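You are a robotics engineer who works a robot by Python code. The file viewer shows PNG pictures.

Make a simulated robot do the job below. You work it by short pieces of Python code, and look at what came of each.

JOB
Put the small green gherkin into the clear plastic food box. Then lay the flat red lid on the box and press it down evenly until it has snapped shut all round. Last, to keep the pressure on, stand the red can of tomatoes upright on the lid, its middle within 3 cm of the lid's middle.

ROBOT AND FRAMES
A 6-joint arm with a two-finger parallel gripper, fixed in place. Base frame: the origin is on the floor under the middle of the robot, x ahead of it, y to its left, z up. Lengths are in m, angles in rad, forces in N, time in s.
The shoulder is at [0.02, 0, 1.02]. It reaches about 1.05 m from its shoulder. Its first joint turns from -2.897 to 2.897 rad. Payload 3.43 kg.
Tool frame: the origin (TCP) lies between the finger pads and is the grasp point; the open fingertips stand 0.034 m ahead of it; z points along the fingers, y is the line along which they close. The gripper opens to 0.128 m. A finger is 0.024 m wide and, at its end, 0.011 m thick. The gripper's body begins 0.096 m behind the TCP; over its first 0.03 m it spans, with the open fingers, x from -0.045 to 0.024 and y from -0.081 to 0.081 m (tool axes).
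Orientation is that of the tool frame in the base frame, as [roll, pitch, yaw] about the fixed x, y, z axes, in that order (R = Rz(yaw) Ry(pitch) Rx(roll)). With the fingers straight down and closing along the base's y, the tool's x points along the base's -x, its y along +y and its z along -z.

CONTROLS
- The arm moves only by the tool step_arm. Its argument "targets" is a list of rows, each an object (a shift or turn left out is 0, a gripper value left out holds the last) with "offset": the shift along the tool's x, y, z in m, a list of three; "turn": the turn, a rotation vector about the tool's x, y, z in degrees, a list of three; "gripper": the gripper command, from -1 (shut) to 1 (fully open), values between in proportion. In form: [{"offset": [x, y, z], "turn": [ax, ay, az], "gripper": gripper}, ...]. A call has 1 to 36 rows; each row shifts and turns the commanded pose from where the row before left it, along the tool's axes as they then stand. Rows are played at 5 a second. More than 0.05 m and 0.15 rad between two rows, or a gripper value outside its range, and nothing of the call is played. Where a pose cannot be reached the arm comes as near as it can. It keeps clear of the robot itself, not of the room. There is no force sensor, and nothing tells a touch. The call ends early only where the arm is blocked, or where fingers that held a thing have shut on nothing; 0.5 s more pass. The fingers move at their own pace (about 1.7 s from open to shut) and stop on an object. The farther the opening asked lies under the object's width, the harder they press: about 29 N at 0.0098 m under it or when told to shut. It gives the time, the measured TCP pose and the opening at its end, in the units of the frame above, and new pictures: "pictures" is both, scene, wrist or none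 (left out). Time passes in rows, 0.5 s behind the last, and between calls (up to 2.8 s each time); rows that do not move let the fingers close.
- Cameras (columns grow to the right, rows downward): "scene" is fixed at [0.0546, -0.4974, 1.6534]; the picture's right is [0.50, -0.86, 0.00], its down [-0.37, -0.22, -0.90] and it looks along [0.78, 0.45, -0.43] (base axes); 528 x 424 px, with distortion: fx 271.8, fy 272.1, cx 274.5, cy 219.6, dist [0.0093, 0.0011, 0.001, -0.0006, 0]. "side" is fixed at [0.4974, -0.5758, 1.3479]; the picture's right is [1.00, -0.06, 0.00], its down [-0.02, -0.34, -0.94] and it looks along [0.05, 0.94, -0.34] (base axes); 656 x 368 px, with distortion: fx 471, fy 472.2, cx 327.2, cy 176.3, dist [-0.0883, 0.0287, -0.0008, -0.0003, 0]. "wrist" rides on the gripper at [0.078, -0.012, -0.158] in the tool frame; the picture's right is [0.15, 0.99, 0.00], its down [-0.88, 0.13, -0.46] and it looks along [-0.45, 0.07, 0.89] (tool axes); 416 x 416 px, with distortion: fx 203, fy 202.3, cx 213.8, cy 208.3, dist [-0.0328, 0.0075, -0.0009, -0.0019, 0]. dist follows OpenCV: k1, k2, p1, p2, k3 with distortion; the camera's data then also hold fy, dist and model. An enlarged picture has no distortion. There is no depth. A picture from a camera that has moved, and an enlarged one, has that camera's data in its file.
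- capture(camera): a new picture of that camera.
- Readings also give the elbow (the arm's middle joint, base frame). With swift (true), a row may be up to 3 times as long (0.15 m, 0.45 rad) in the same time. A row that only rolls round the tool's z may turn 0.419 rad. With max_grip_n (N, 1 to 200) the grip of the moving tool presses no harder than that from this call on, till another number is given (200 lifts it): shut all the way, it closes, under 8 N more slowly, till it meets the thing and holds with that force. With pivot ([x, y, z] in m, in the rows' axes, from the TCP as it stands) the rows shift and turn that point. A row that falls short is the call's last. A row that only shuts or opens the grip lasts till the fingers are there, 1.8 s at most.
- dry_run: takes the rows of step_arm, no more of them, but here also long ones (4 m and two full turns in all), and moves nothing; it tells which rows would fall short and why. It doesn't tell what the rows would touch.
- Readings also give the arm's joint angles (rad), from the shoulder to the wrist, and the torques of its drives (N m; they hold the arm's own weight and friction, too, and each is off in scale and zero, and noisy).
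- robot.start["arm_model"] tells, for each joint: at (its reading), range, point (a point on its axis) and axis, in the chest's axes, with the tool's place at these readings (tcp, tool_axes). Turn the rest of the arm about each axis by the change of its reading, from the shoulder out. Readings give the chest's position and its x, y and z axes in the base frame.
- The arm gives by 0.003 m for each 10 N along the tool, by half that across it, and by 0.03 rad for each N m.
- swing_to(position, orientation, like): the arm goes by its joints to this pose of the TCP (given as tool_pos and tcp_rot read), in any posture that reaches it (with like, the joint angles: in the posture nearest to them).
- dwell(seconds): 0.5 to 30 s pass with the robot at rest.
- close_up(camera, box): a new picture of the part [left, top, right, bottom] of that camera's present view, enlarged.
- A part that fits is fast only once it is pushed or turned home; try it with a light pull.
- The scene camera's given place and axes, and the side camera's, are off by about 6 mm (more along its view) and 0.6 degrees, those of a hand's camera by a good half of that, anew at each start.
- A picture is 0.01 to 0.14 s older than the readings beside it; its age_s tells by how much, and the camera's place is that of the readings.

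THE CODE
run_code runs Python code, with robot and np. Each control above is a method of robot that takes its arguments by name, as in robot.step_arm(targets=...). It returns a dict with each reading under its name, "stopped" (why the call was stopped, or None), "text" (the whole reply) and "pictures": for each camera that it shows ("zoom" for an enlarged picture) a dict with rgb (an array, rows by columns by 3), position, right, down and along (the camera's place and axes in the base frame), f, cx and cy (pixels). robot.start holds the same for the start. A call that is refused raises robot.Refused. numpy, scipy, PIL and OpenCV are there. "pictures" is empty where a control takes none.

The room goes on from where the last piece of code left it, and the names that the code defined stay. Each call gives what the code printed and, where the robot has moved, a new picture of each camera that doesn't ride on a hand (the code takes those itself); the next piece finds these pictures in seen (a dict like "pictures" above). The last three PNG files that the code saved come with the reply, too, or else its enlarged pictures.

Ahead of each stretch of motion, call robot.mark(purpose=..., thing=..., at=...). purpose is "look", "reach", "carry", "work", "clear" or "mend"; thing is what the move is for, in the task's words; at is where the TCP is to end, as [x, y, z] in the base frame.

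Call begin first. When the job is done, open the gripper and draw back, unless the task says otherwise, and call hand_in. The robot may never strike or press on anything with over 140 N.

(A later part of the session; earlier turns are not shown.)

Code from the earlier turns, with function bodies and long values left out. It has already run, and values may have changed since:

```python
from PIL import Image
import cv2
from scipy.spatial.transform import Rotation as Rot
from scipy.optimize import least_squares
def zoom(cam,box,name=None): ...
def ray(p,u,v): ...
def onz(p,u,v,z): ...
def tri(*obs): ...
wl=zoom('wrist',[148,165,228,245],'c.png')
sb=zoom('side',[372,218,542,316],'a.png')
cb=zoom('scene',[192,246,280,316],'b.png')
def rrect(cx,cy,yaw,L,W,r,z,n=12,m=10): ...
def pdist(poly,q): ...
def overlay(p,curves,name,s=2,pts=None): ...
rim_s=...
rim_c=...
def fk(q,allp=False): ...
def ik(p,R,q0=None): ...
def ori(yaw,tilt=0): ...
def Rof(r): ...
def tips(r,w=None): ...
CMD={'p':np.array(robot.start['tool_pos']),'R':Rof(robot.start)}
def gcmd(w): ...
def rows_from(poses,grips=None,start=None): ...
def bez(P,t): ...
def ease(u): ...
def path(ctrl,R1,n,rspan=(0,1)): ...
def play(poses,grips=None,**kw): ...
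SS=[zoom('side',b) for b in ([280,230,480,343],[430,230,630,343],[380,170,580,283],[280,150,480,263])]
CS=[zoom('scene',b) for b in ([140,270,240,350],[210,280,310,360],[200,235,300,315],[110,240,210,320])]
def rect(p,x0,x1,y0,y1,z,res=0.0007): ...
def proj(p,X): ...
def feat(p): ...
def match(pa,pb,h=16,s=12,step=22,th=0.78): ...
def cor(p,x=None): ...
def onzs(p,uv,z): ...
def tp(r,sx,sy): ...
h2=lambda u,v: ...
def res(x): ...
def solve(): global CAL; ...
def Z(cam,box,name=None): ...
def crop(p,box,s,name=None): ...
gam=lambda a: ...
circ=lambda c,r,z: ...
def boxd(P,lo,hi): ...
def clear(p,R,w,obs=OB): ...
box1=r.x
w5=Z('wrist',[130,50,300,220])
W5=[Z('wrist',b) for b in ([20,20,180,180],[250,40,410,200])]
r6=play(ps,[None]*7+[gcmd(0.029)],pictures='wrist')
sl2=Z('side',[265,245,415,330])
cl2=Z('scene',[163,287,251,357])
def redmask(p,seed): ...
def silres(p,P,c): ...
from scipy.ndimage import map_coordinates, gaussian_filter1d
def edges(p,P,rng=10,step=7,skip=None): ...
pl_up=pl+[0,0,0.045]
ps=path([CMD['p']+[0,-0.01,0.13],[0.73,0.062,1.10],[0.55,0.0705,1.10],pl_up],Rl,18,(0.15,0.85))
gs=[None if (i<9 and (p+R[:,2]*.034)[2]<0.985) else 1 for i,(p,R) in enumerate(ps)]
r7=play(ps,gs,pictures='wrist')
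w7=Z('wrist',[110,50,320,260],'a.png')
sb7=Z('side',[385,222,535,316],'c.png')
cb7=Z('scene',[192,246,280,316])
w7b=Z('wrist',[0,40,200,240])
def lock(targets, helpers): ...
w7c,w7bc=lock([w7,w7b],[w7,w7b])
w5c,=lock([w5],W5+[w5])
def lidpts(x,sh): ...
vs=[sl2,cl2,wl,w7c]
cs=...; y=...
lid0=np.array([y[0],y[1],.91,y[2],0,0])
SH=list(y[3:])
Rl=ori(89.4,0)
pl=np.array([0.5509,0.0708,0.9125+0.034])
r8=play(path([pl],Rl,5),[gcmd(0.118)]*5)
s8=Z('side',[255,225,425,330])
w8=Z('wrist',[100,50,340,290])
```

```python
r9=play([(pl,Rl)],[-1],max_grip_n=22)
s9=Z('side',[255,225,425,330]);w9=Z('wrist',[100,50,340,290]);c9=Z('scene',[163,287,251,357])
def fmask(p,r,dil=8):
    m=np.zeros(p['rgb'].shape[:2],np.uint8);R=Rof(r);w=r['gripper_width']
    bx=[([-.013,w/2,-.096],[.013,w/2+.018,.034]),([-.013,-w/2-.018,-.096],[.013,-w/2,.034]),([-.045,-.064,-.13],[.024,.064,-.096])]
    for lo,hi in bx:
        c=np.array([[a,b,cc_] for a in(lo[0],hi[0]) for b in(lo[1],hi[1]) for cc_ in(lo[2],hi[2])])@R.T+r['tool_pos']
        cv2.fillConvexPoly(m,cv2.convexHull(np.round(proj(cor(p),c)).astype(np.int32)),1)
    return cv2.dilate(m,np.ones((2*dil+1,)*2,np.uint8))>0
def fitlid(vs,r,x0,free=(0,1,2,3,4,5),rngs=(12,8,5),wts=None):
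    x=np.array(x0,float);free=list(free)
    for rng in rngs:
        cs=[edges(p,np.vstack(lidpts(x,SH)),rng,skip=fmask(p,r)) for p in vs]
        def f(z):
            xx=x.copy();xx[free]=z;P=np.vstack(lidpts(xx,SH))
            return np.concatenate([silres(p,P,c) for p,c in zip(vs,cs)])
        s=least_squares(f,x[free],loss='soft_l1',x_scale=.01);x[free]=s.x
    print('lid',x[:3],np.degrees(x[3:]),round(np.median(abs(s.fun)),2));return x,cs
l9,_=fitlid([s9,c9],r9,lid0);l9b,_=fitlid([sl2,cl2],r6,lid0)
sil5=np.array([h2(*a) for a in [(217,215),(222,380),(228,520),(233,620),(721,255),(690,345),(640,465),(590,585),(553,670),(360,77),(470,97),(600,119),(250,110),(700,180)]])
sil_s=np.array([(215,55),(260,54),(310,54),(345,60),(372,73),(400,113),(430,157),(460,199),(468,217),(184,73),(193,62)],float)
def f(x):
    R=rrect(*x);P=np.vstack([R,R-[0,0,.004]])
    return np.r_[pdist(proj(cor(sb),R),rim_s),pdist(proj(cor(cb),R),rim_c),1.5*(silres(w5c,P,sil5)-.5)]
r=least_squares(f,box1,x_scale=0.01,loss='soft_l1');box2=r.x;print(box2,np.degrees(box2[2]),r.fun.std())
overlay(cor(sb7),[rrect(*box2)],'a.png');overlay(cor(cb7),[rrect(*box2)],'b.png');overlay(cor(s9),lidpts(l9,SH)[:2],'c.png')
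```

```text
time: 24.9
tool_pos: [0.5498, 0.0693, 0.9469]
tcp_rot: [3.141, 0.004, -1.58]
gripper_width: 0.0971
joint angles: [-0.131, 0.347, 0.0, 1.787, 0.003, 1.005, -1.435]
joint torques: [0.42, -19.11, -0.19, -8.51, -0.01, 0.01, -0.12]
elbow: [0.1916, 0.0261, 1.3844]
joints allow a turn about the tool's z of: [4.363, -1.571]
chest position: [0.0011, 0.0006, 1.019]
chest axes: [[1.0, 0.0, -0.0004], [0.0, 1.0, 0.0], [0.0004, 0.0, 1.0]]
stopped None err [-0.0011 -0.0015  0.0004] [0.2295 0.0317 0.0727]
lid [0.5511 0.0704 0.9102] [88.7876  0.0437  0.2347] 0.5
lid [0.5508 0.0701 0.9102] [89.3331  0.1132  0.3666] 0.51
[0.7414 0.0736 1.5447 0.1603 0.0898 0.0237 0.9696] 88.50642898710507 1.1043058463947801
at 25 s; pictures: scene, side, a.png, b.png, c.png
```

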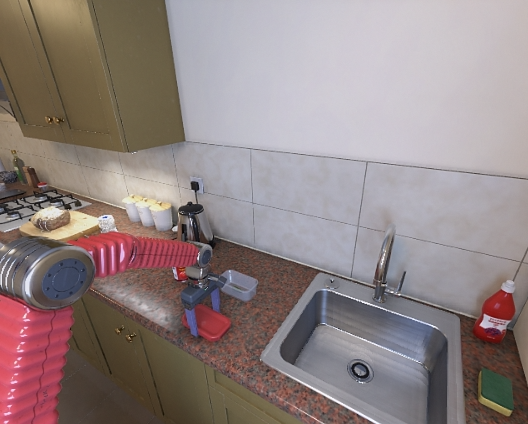

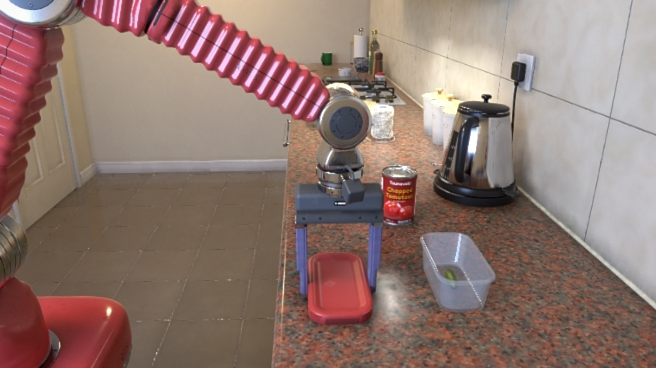

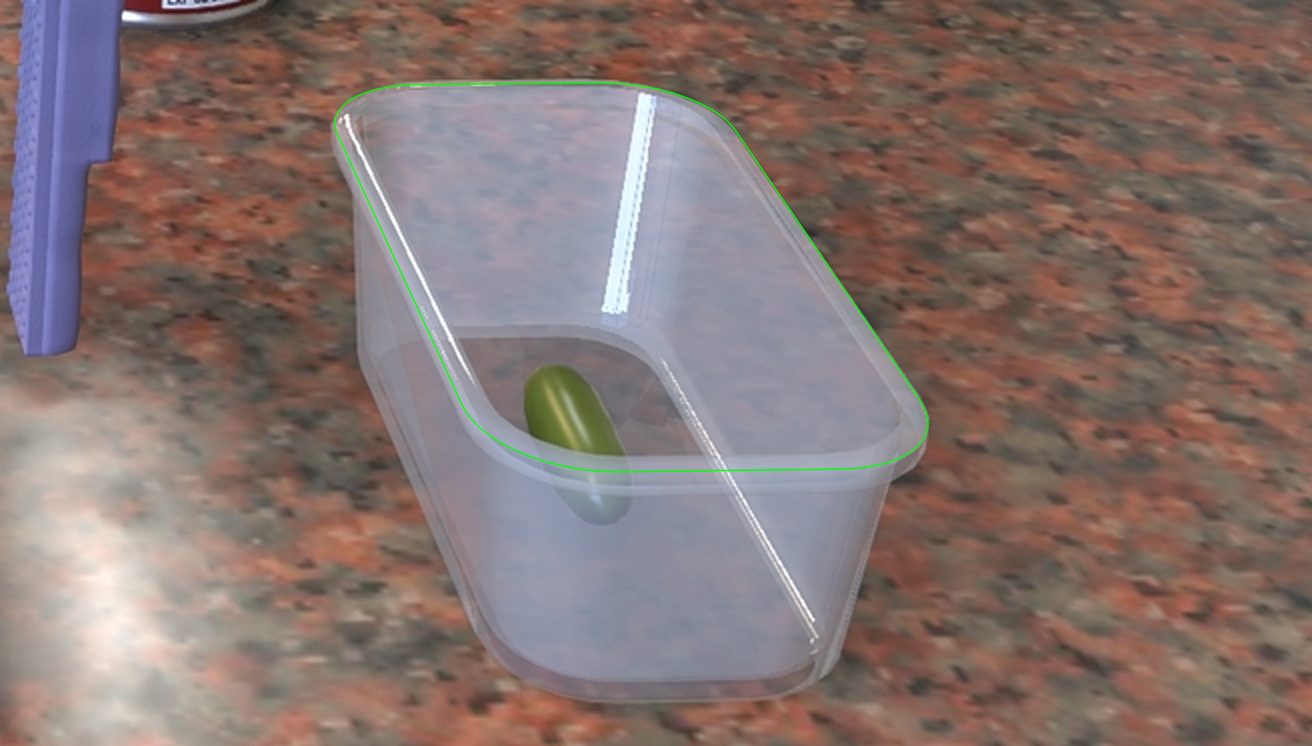

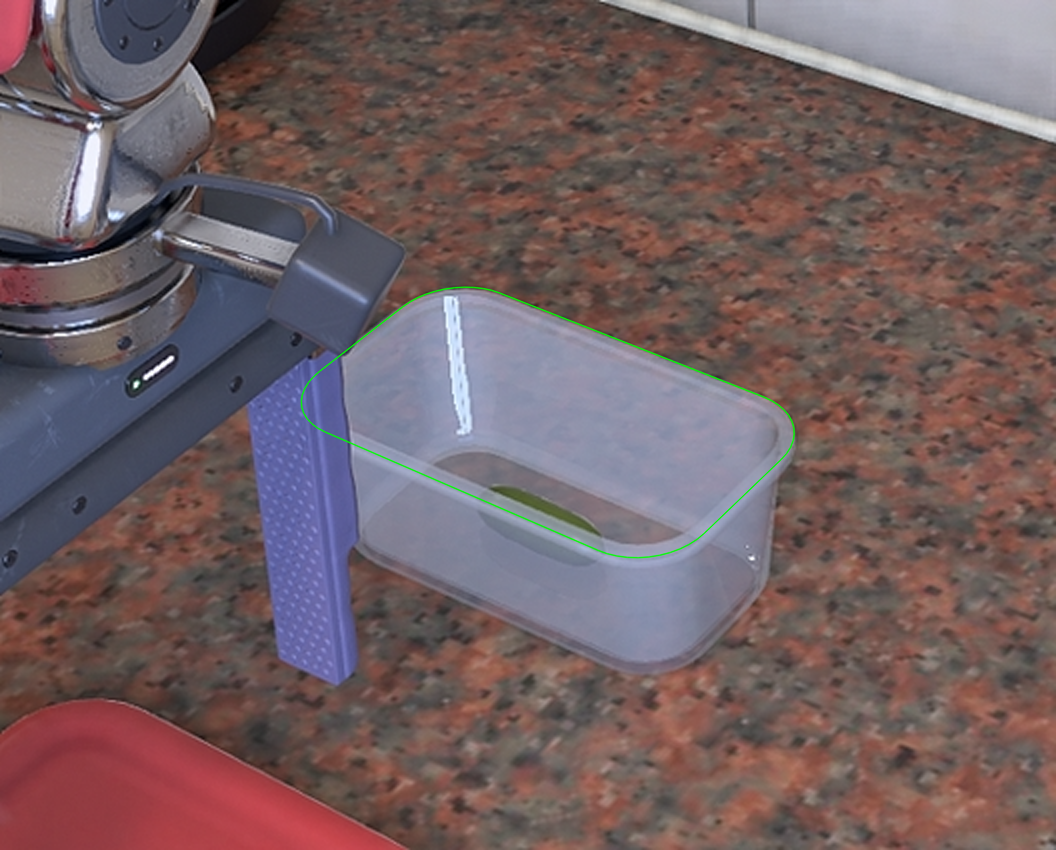

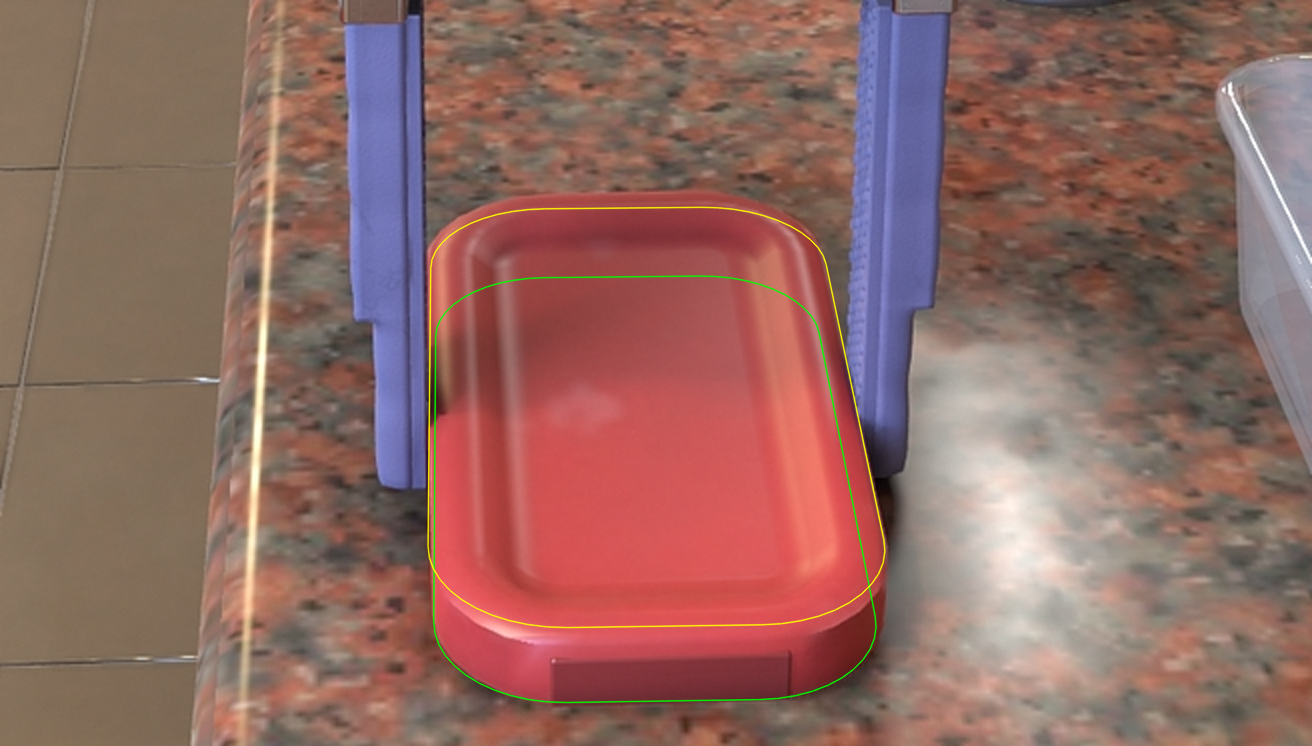

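```python
BC=np.array([0.7412,0.0729]);Rp=ori(89.4+88.5-88.9,0)
pp=pl+np.array([BC[0]-l9[0],BC[1]-l9[1],0.980-0.910])
ps=path([pl+[0,0,0.10],pl+[0.02,0,0.135],pp+[0,0,0.055],pp],Rp,16)
for p,R in ps:print(p,'lid edge x',round(p[0]+.066,3),'bottom',round(p[2]-pl[2]+.91,3))
robot.mark(purpose='carry',thing='flat red lid',at=(pp-[0,0,.018]).tolist())
r10=play(ps)
s10=Z('side',[372,205,552,316]);c10=Z('scene',[195,244,283,314]);w10=Z('wrist',[100,50,340,290])
l10,cs=fitlid([s10,c10],r10,[*BC,0.98,np.radians(88.5),0,0])
overlay(cor(s10),lidpts(l10,SH)[:2]+[rrect(*box2)],'a.png',pts=cs[0]);overlay(cor(c10),lidpts(l10,SH)[:2]+[rrect(*box2)],'b.png',pts=cs[1]);Image.fromarray(np.hstack([w9['rgb'],w10['rgb']])).save('c.png')
```

```text
[0.5509 0.0708 0.9538] lid edge x 0.617 bottom 0.917
[0.5512 0.0708 0.9648] lid edge x 0.617 bottom 0.928
[0.5522 0.0708 0.9794] lid edge x 0.618 bottom 0.943
[0.5549 0.0708 0.997 ] lid edge x 0.621 bottom 0.961
[0.5612 0.0709 1.0165] lid edge x 0.627 bottom 0.98
[0.5738 0.071  1.0352] lid edge x 0.64 bottom 0.999
[0.5932 0.0713 1.0494] lid edge x 0.659 bottom 1.013
[0.6167 0.0716 1.0575] lid edge x 0.683 bottom 1.021
[0.6413 0.0719 1.0606] lid edge x 0.707 bottom 1.024
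[0.6654 0.0722 1.06  ] lid edge x 0.731 bottom 1.024
[0.6878 0.0725 1.0565] lid edge x 0.754 bottom 1.02
[0.7074 0.0728 1.0506] lid edge x 0.773 bottom 1.014
[0.7234 0.073  1.0427] lid edge x 0.789 bottom 1.006
[0.7344 0.0732 1.0332] lid edge x 0.8 bottom 0.997
[0.7399 0.0732 1.0237] lid edge x 0.806 bottom 0.987
[0.741  0.0733 1.0165] lid edge x 0.807 bottom 0.98
time: 28.6
tool_pos: [0.7409, 0.0724, 1.0166]
tcp_rot: [-3.14, -0.003, -1.589]
gripper_width: 0.0971
joint angles: [-0.101, 0.829, 0.0, 0.819, -0.003, 1.494, -1.452]
joint torques: [0.21, -28.43, -0.18, -9.84, -0.06, -0.04, -0.01]
elbow: [0.3377, 0.0317, 1.2603]
joints allow a turn about the tool's z of: [4.363, -1.571]
chest position: [0.0012, 0.0006, 1.019]
chest axes: [[1.0, 0.0, -0.0005], [0.0, 1.0, 0.0], [0.0005, 0.0, 1.0]]
stopped None err [-0.0001 -0.0009  0.0001] [-0.1735 -0.0882 -0.0429]
lid [0.7433 0.074  0.9778] [87.4985  0.8759  3.8672] 0.48
at 29 s; pictures: scene, side, a.png, b.png, c.png
```

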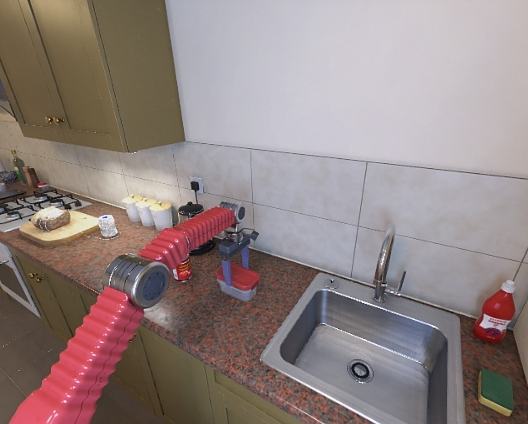

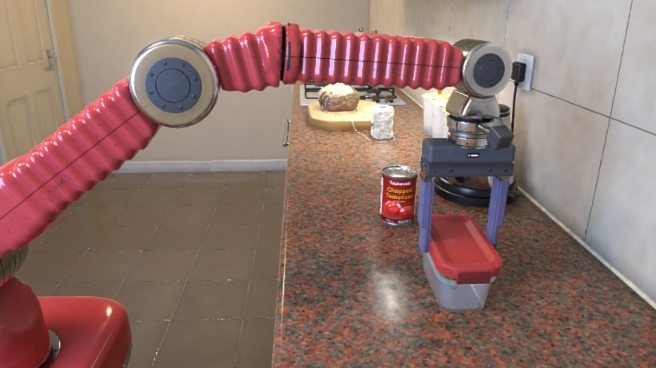

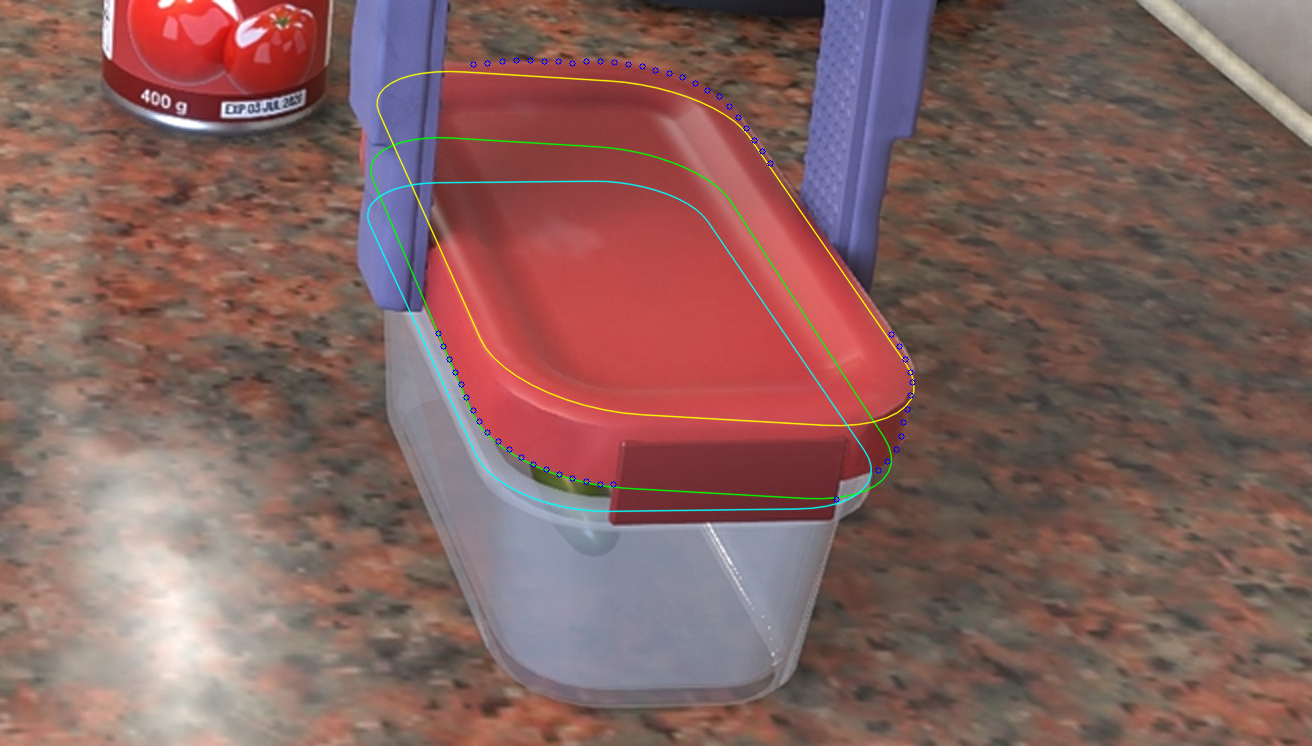

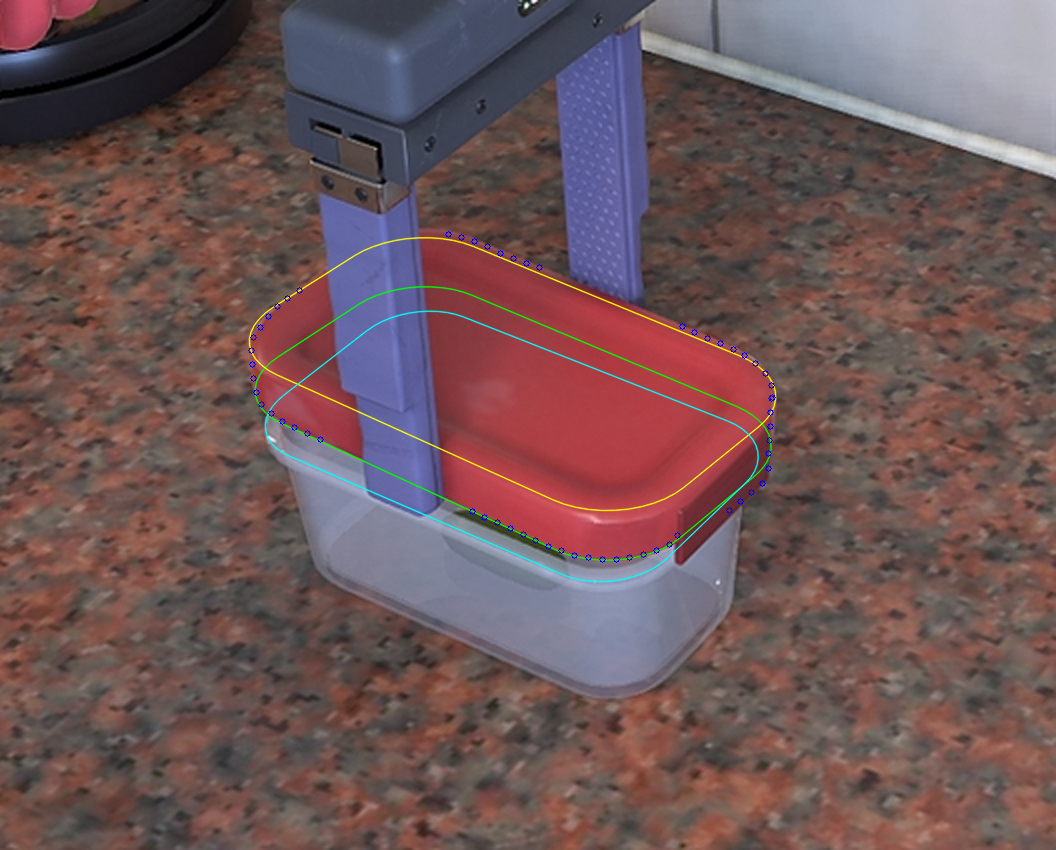

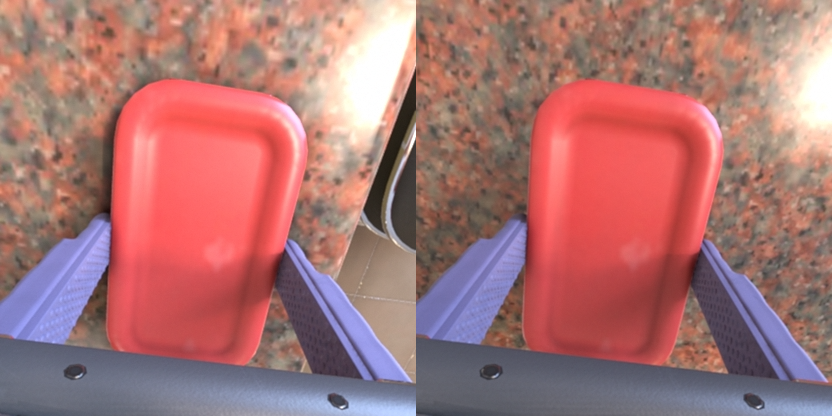

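```python
_fm=fmask
def fitlid(vs,r,x0,free=(0,1,2,3,4,5),rngs=(12,8,5)):
    x=np.array(x0,float);free=list(free)
    for rng in rngs:
        cs=[]
        for p in vs:
            m=(fmask(p,r)).astype(np.uint8)
            tb=np.array([[-SH[0]/2+a,b,c] for a in(-.002,.002) for b in(-.028,.028) for c in(-.012,.012)])@Rot.from_euler('z',x[3]).as_matrix().T+x[:3]
            if p['cam']!='wrist':cv2.fillConvexPoly(m,cv2.convexHull(np.round(proj(cor(p),tb)).astype(np.int32)),1)
            cs.append(edges(p,np.vstack(lidpts(x,SH)[:3]),rng,step=5,skip=m>0))
        def f(z):
            xx=x.copy();xx[free]=z;P=np.vstack(lidpts(xx,SH)[:3])
            return np.concatenate([silres(p,P,c) for p,c in zip(vs,cs)])
        s=least_squares(f,x[free],loss='soft_l1',x_scale=.01);x[free]=s.x
    print('lid',x[:3],np.degrees(x[3:]),round(np.median(abs(s.fun)),2));return x,cs
fitlid([s9,c9],r9,lid0,free=(0,1,2,3))
fitlid([s10,c10],r10,[*BC,0.98,np.radians(88.5),0,0])
l10,cs=fitlid([s10,c10],r10,[*BC,0.98,np.radians(88.5),0,0],free=(0,1,2,3))
overlay(cor(s10),lidpts(l10,SH)[:2]+[rrect(*box2)],'a.png',pts=cs[0]);overlay(cor(c10),lidpts(l10,SH)[:2]+[rrect(*box2)],'b.png',pts=cs[1])
print('spot',tri((cor(s10),*h2(570,237)),(cor(c10),*h2(488,395))))
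print('flap',tri((cor(s10),*h2(623,442)),(cor(c10),*h2(682,511))),tri((cor(s10),*h2(613,524)),(cor(c10),*h2(681,564))))
```

```text
lid [0.5512 0.0705 0.91  ] [88.7805  0.      0.    ] 0.5
lid [0.7434 0.074  0.9777] [87.5365  0.8369  3.7509] 0.48
lid [0.744  0.0748 0.9778] [88.476  0.     0.   ] 1.43
spot (array([0.7306, 0.0719, 0.9956]), [0.0006, 0.0006])
flap (array([ 0.7167, -0.0135,  0.9918]), [0.0, 0.0]) (array([ 0.7173, -0.0116,  0.9698]), [0.0, 0.0])
at 29 s; pictures: a.png, b.png
```

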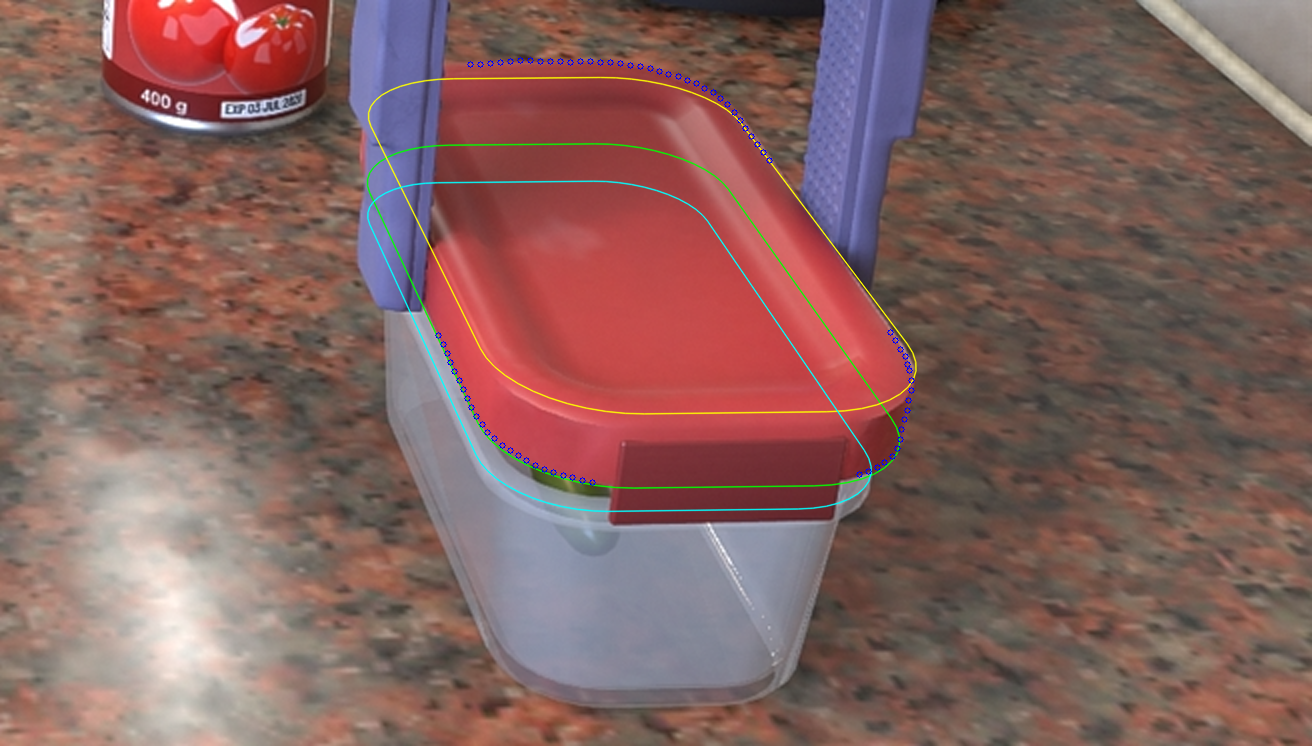

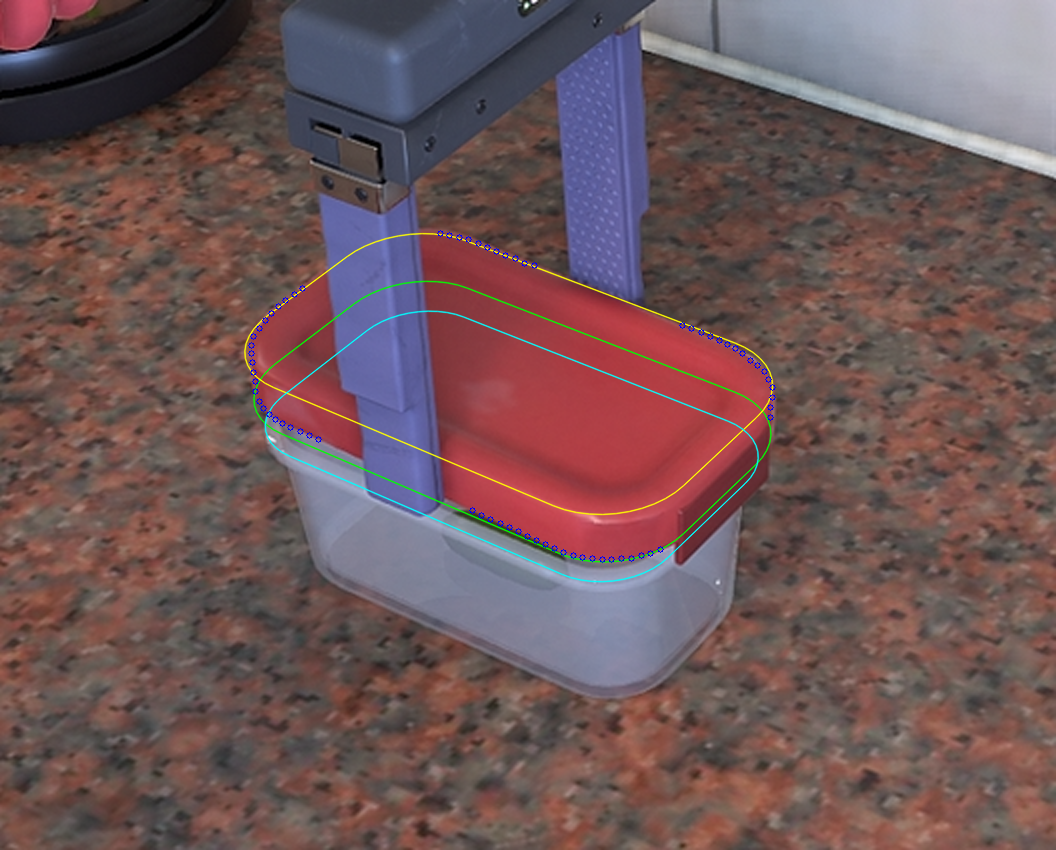

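```python
W10=[Z('wrist',b) for b in ([20,20,180,180],[250,0,410,160],[140,0,300,160],[280,120,416,256])]
w10c,=lock([w10],W10+[w10]);w9c,=lock([w9],[w9])
def tcp_from(p):
    # tool pose implied by a locked wrist view
    q=cor(p);B=np.array([q['right'],q['down'],q['along']]).T
    return q['position'],B
(p9,B9),(p10,B10)=tcp_from(w9c),tcp_from(w10c)
dR=B10@B9.T;print('lid by wrist',p10+dR@(l9[:3]-p9),Rot.from_matrix(dR).as_rotvec(degrees=True))
fl=onzs(cor(s10),[h2(622,441),h2(846,437)],0.9918);print(fl,fl.mean(0))
fl9=onzs(cor(s9),[h2(552,660),h2(791,652)],0.9238);print(fl9,fl9.mean(0),'->',fl.mean(0)+Rot.from_euler('z',-.4,degrees=True).apply(l9[:3]-fl9.mean(0)))
print('flap on counter',tri((cor(sl2),*h2(529,641)),(cor(cl2),*h2(689,597))))
# joint shape refit
sets=[([s9,c9,w9c],r9),([s10,c10,w10c],r10),([sl2,cl2],r6),([w7c],r7)]
X=[l9,l10,lid0,lid0];CSs=[fitlid(v,r,x,free=(0,1,3),rngs=(6,))[1] for (v,r),x in zip(sets,X)]
def f(z):
    sh=list(z[:7])+[0];xs=[np.r_[z[7:9],.91,z[9],0,0],np.r_[z[10:14],0,0],np.r_[z[14:16],.91,z[16],0,0]];xs.append(xs[2])
    return np.concatenate([silres(p,np.vstack(lidpts(x,sh)[:3]),c) for (v,r),x,cs in zip(sets,xs,CSs) for p,c in zip(v,cs)])
s=least_squares(f,np.r_[SH[:7],l9[[0,1,3]],l10[:4],lid0[[0,1,3]]],loss='soft_l1',x_scale=.01);print(s.x,np.degrees(s.x[[9,13,16]]),np.median(abs(s.fun)))
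```

```text
lock 140 [ 0.0024 -0.      0.0012 -0.0009  0.      0.0012] 0.1239730399897887
lock 11 [ 0.0023 -0.0005  0.0003  0.     -0.0005 -0.0015] 0.2962319824449458
lid by wrist [0.7422 0.0719 0.9804] [-0.4799  0.0108 -0.3653]
[[ 0.7166 -0.0132  0.9918]
 [ 0.7659 -0.0139  0.9918]] [ 0.7412 -0.0135  0.9918]
[[ 0.5261 -0.0183  0.9238]
 [ 0.5753 -0.0181  0.9238]] [ 0.5507 -0.0182  0.9238] -> [0.7422 0.0751 0.9782]
flap on counter (array([ 0.5264, -0.016 ,  0.922 ]), [0.0, 0.0])
lid [0.551  0.0709 0.9102] [89.0958  0.0437  0.2347] 0.85
lid [0.7428 0.0733 0.9778] [88.7444  0.      0.    ] 1.2
lid [0.5509 0.0702 0.91  ] [89.3364  0.      0.    ] 0.58
lid [0.5507 0.0706 0.91  ] [90.0705  0.      0.    ] 0.65
[0.1732 0.0977 0.0295 0.0182 0.0048 0.0076 0.001  0.5513 0.0713 1.5542
 0.7425 0.0734 0.9793 1.5547 0.551  0.0707 1.5605] [89.0506 89.0764 89.4122] 0.6880816614802052
at 29 s; pictures: 093_zoom.png, 094_zoom.png, 095_zoom.png
```

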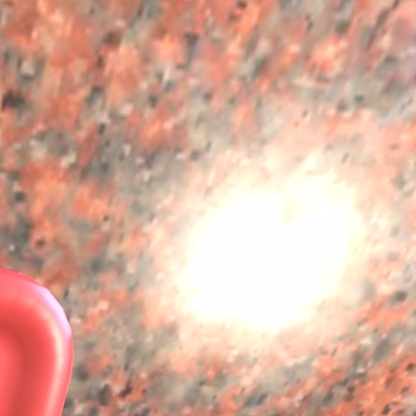

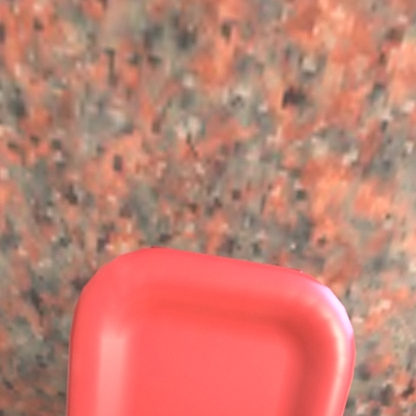

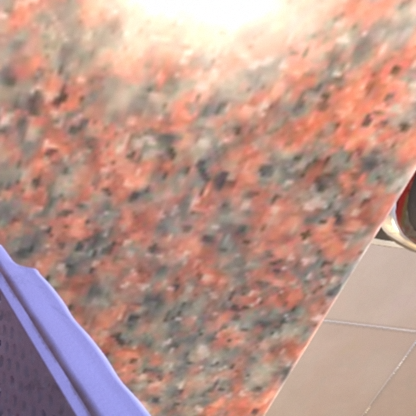

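```python
SH=list(s.x[:7])+[0]
Rp2=ori(89.0-0.45,0);pp2=pp+np.array([-0.0012,-0.0003,-0.016])
robot.mark(purpose='carry',thing='flat red lid',at=pp2.tolist())
r11=play(path([pp+[-0.0012,-0.0003,-0.002],pp2],Rp2,6,(0,0.4)))
def look(r,z,save=True):
    s_=Z('side',[372,205,552,316]);c_=Z('scene',[195,244,283,314])
    l,cs=fitlid([s_,c_],r,[*BC,z,np.radians(88.5),0,0],free=(0,1,2,3),rngs=(14,10,6,5))
    if save:overlay(cor(s_),[],'a.png');overlay(cor(c_),[],'b.png')
    return s_,c_,l
fitlid([s10,c10],r10,l10,free=(0,1,2,3))
s11,c11,l11=look(r11,0.964);w11=Z('wrist',[100,50,340,290]);Image.fromarray(np.hstack([w10['rgb'],w11['rgb']])).save('c.png')
```

```text
time: 30.0
tool_pos: [0.7389, 0.073, 1.0001]
tcp_rot: [3.141, -0.003, -1.597]
gripper_width: 0.0971
joint angles: [-0.103, 0.826, 0.0, 0.866, -0.003, 1.452, -1.442]
joint torques: [0.67, -28.48, -0.41, -10.41, 0.01, -0.01, -0.05]
elbow: [0.3378, 0.0314, 1.2612]
joints allow a turn about the tool's z of: [4.363, -1.571]
chest position: [0.0012, 0.0006, 1.019]
chest axes: [[1.0, 0.0, -0.0005], [0.0, 1.0, 0.0], [0.0005, 0.0, 1.0]]
stopped None err [-0.0009  0.     -0.0004] [-0.171   0.0384 -0.0514]
lid [0.7441 0.0748 0.9781] [88.1975  0.      0.    ] 1.04
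lid [0.7431 0.0758 0.9623] [87.7577  0.      0.    ] 1.39
at 30 s; pictures: scene, side, a.png, b.png, c.png
```

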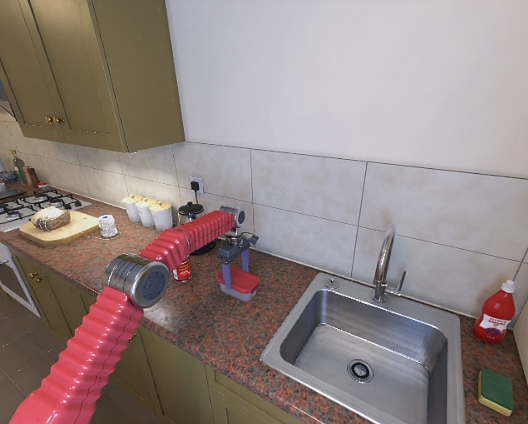

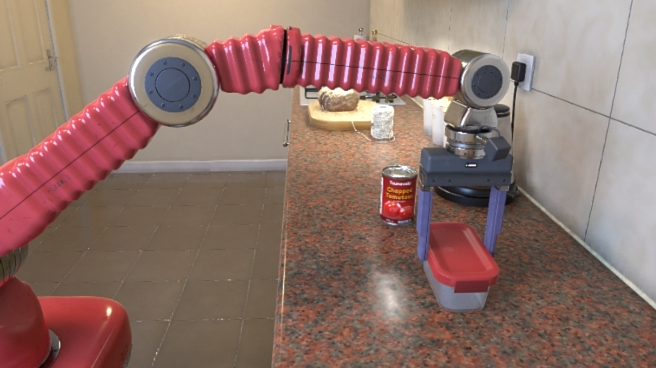

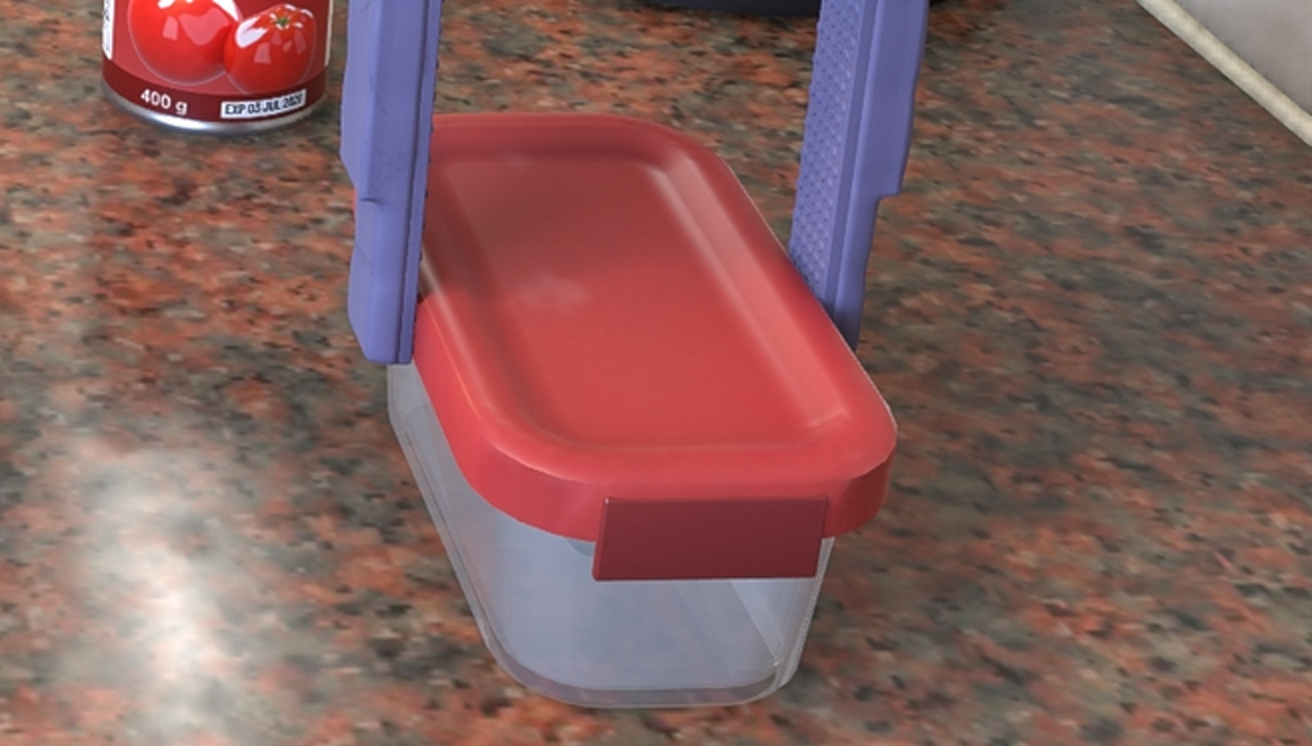

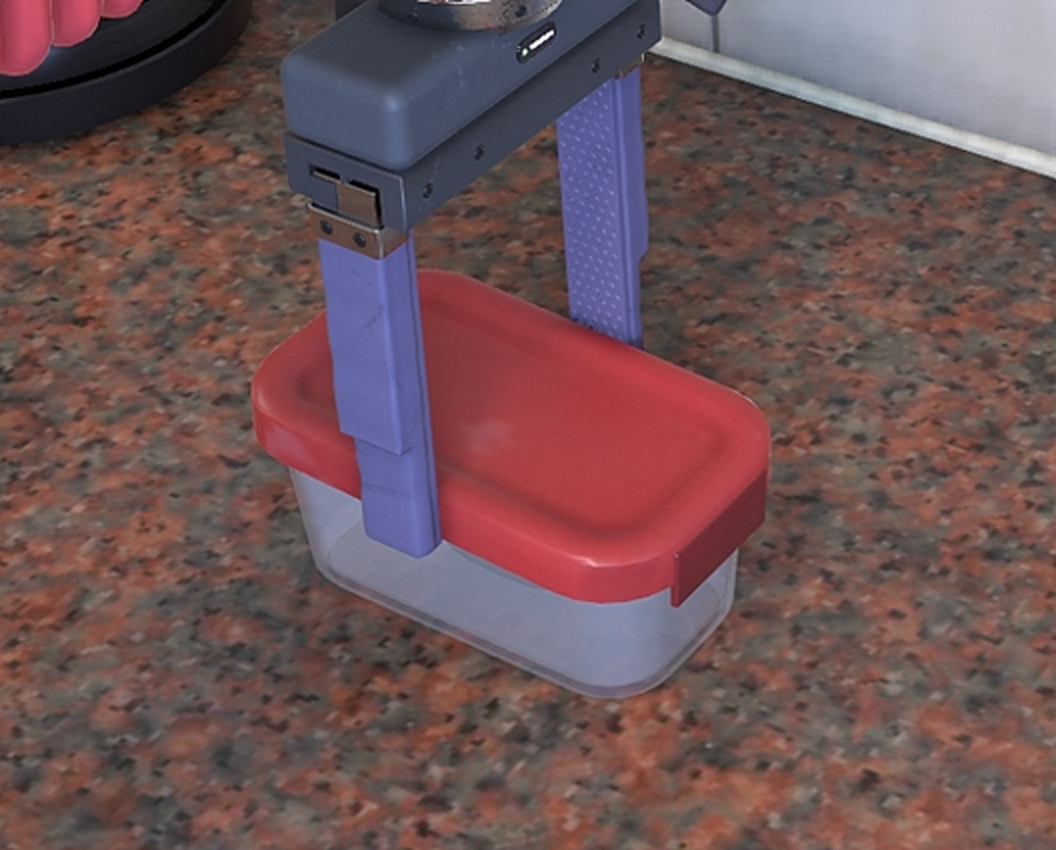

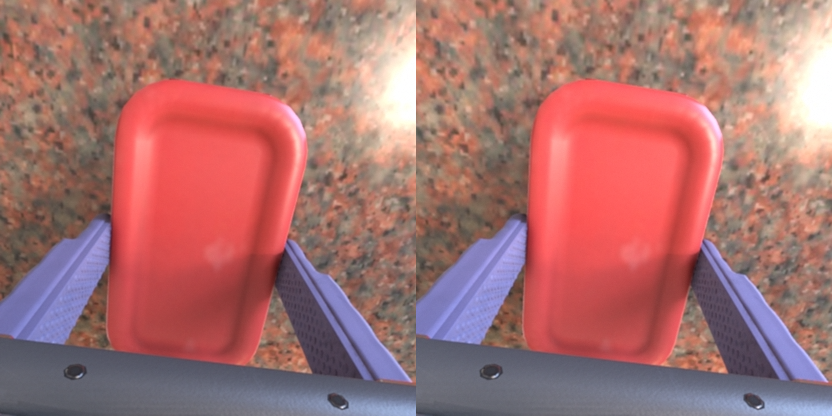

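```python
pp3=pp2+[0,0,-0.008]
robot.mark(purpose='carry',thing='flat red lid',at=pp3.tolist())
r12=play(path([pp3],Rp2,3))
s12,c12,l12=look(r12,0.957);w12=Z('wrist',[100,50,340,290]);Image.fromarray(np.hstack([w11['rgb'],w12['rgb']])).save('c.png')
print('force',(r12['joint torques'][1]+28.5)/0.72)
```

```text
time: 30.9
tool_pos: [0.7404, 0.0733, 0.9941]
tcp_rot: [-3.14, -0.013, -1.6]
gripper_width: 0.0971
joint angles: [-0.106, 0.829, 0.0, 0.871, -0.012, 1.442, -1.436]
joint torques: [0.43, -26.09, -0.3, -8.62, 0.18, -0.22, -0.12]
elbow: [0.3376, 0.0321, 1.2616]
joints allow a turn about the tool's z of: [4.363, -1.571]
chest position: [0.0011, 0.0006, 1.019]
chest axes: [[1.0, 0.0, -0.0004], [0.0, 1.0, 0.0], [0.0004, 0.0, 1.0]]
stopped None err [0.0006 0.0003 0.0016] [-0.7471 -0.0709 -0.2227]
lid [0.7447 0.0777 0.9546] [87.8634  0.      0.    ] 2.01
force 3.3472222222222228
at 31 s; pictures: scene, side, a.png, b.png, c.png
```

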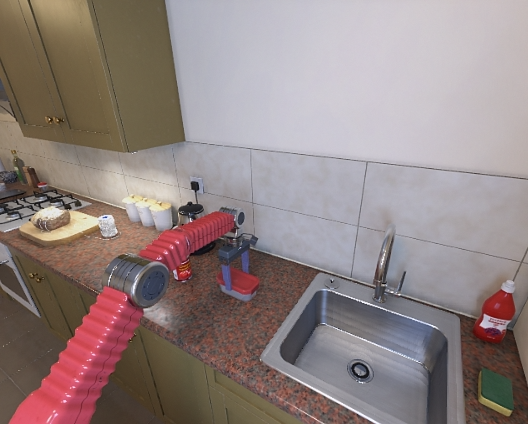

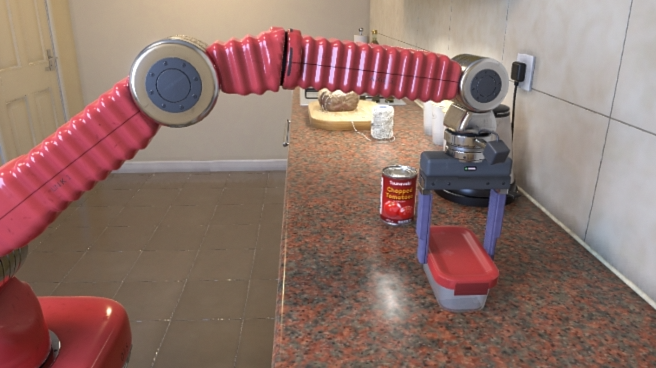

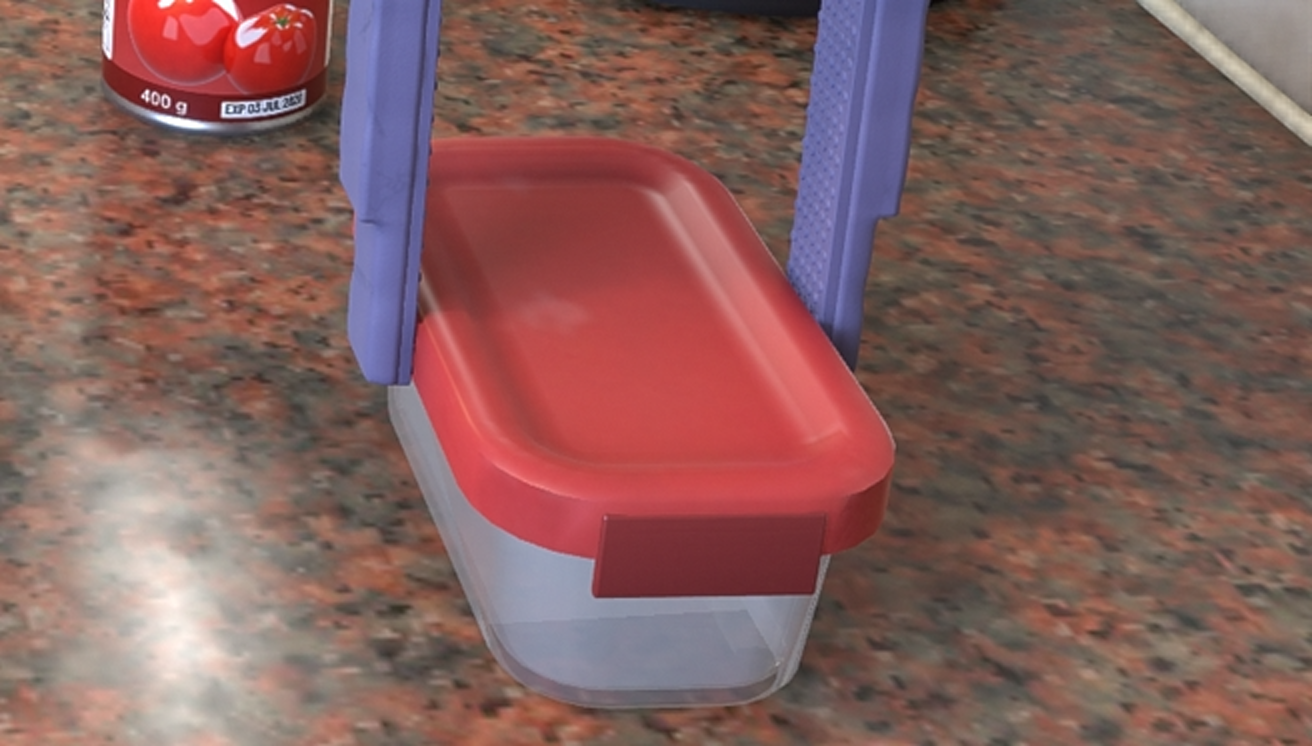

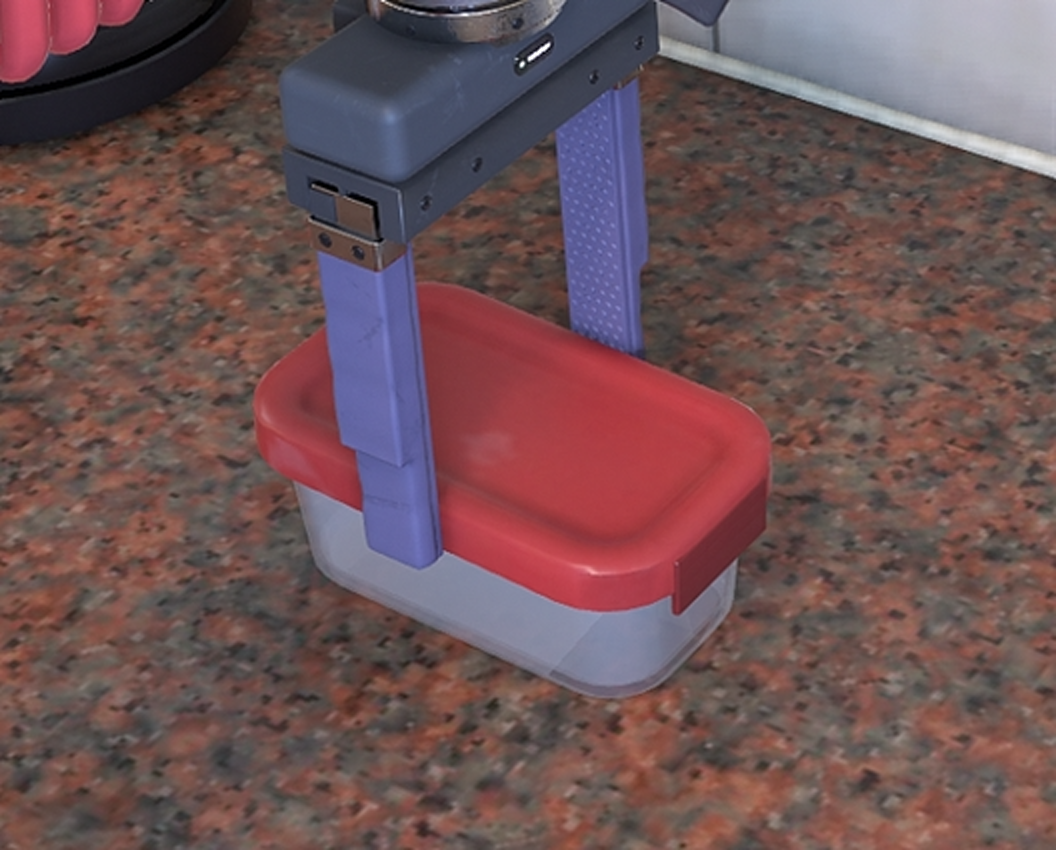

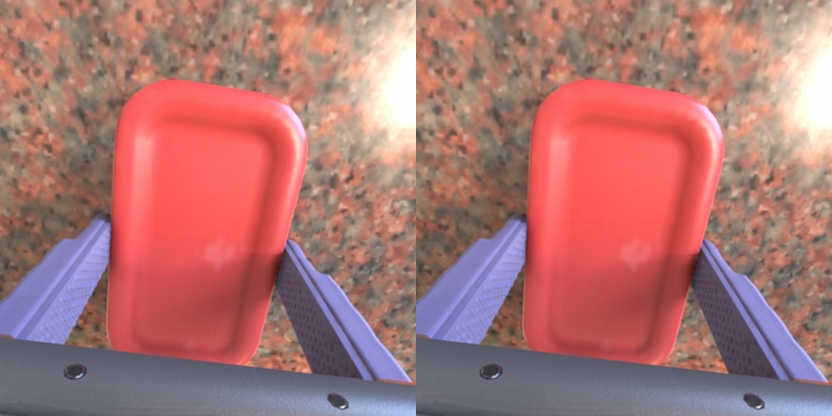

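```python
Rp4=Rot.from_euler('x',0.4,degrees=True).as_matrix()@Rp2
pp4=pp3+[0,-0.0005,-0.004]
robot.mark(purpose='work',thing='flat red lid',at=pp4.tolist())
r13=play(path([pp4],Rp4,3))
s13,c13,l13=look(r13,0.955);w13=Z('wrist',[100,50,340,290]);Image.fromarray(np.hstack([w12['rgb'],w13['rgb']])).save('c.png')
print('force',(r13['joint torques'][1]+28.5)/0.72)
def marks(s_):
    a=s_['rgb'].astype(float);F=(a[...,0]-a[...,1]+0.8*(a[...,2]-a[...,1]))/(a.sum(2)+120)
    def e(cols,r0,r1,sg):
        g=sg*gaussian_filter1d(F[:,cols[0]:cols[1]].mean(1),1.0,order=1);i=r0+g[r0:r1].argmax()
        return i+0.5*(g[i-1]-g[i+1])/(g[i-1]-2*g[i]+g[i+1])
    return np.array([e((245,285),20,95,1)/1.63,e((312,340),250,320,-1)/1.76,e((370,398),250,320,-1)/1.76])
for s_ in (s10,s11,s12,s13):print(marks(s_)-marks(s10))
```

```text
time: 31.5
tool_pos: [0.7422, 0.073, 0.9934]
tcp_rot: [-3.139, 0.003, -1.596]
gripper_width: 0.0972
joint angles: [-0.099, 0.824, 0.0, 0.883, 0.002, 1.429, -1.445]
joint torques: [2.72, -20.86, -0.3, -6.88, -0.74, -0.21, -0.04]
elbow: [0.3405, 0.0329, 1.2628]
joints allow a turn about the tool's z of: [4.363, -1.571]
chest position: [0.0009, 0.0007, 1.019]
chest axes: [[1.0, 0.0, -0.0002], [0.0, 1.0, -0.0001], [0.0002, 0.0001, 1.0]]
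stopped None err [0.0024 0.0005 0.0049] [-0.2319 -0.1529  0.0052]
lid [0.7453 0.077  0.9528] [88.1492  0.      0.    ] 1.28
force 10.611111111111112
[0. 0. 0.]
[16.1256 15.9589 16.1182]
[23.4821 20.8354 21.0065]
[25.1685 20.9181 20.9976]
at 32 s; pictures: scene, side, a.png, b.png, c.png
```

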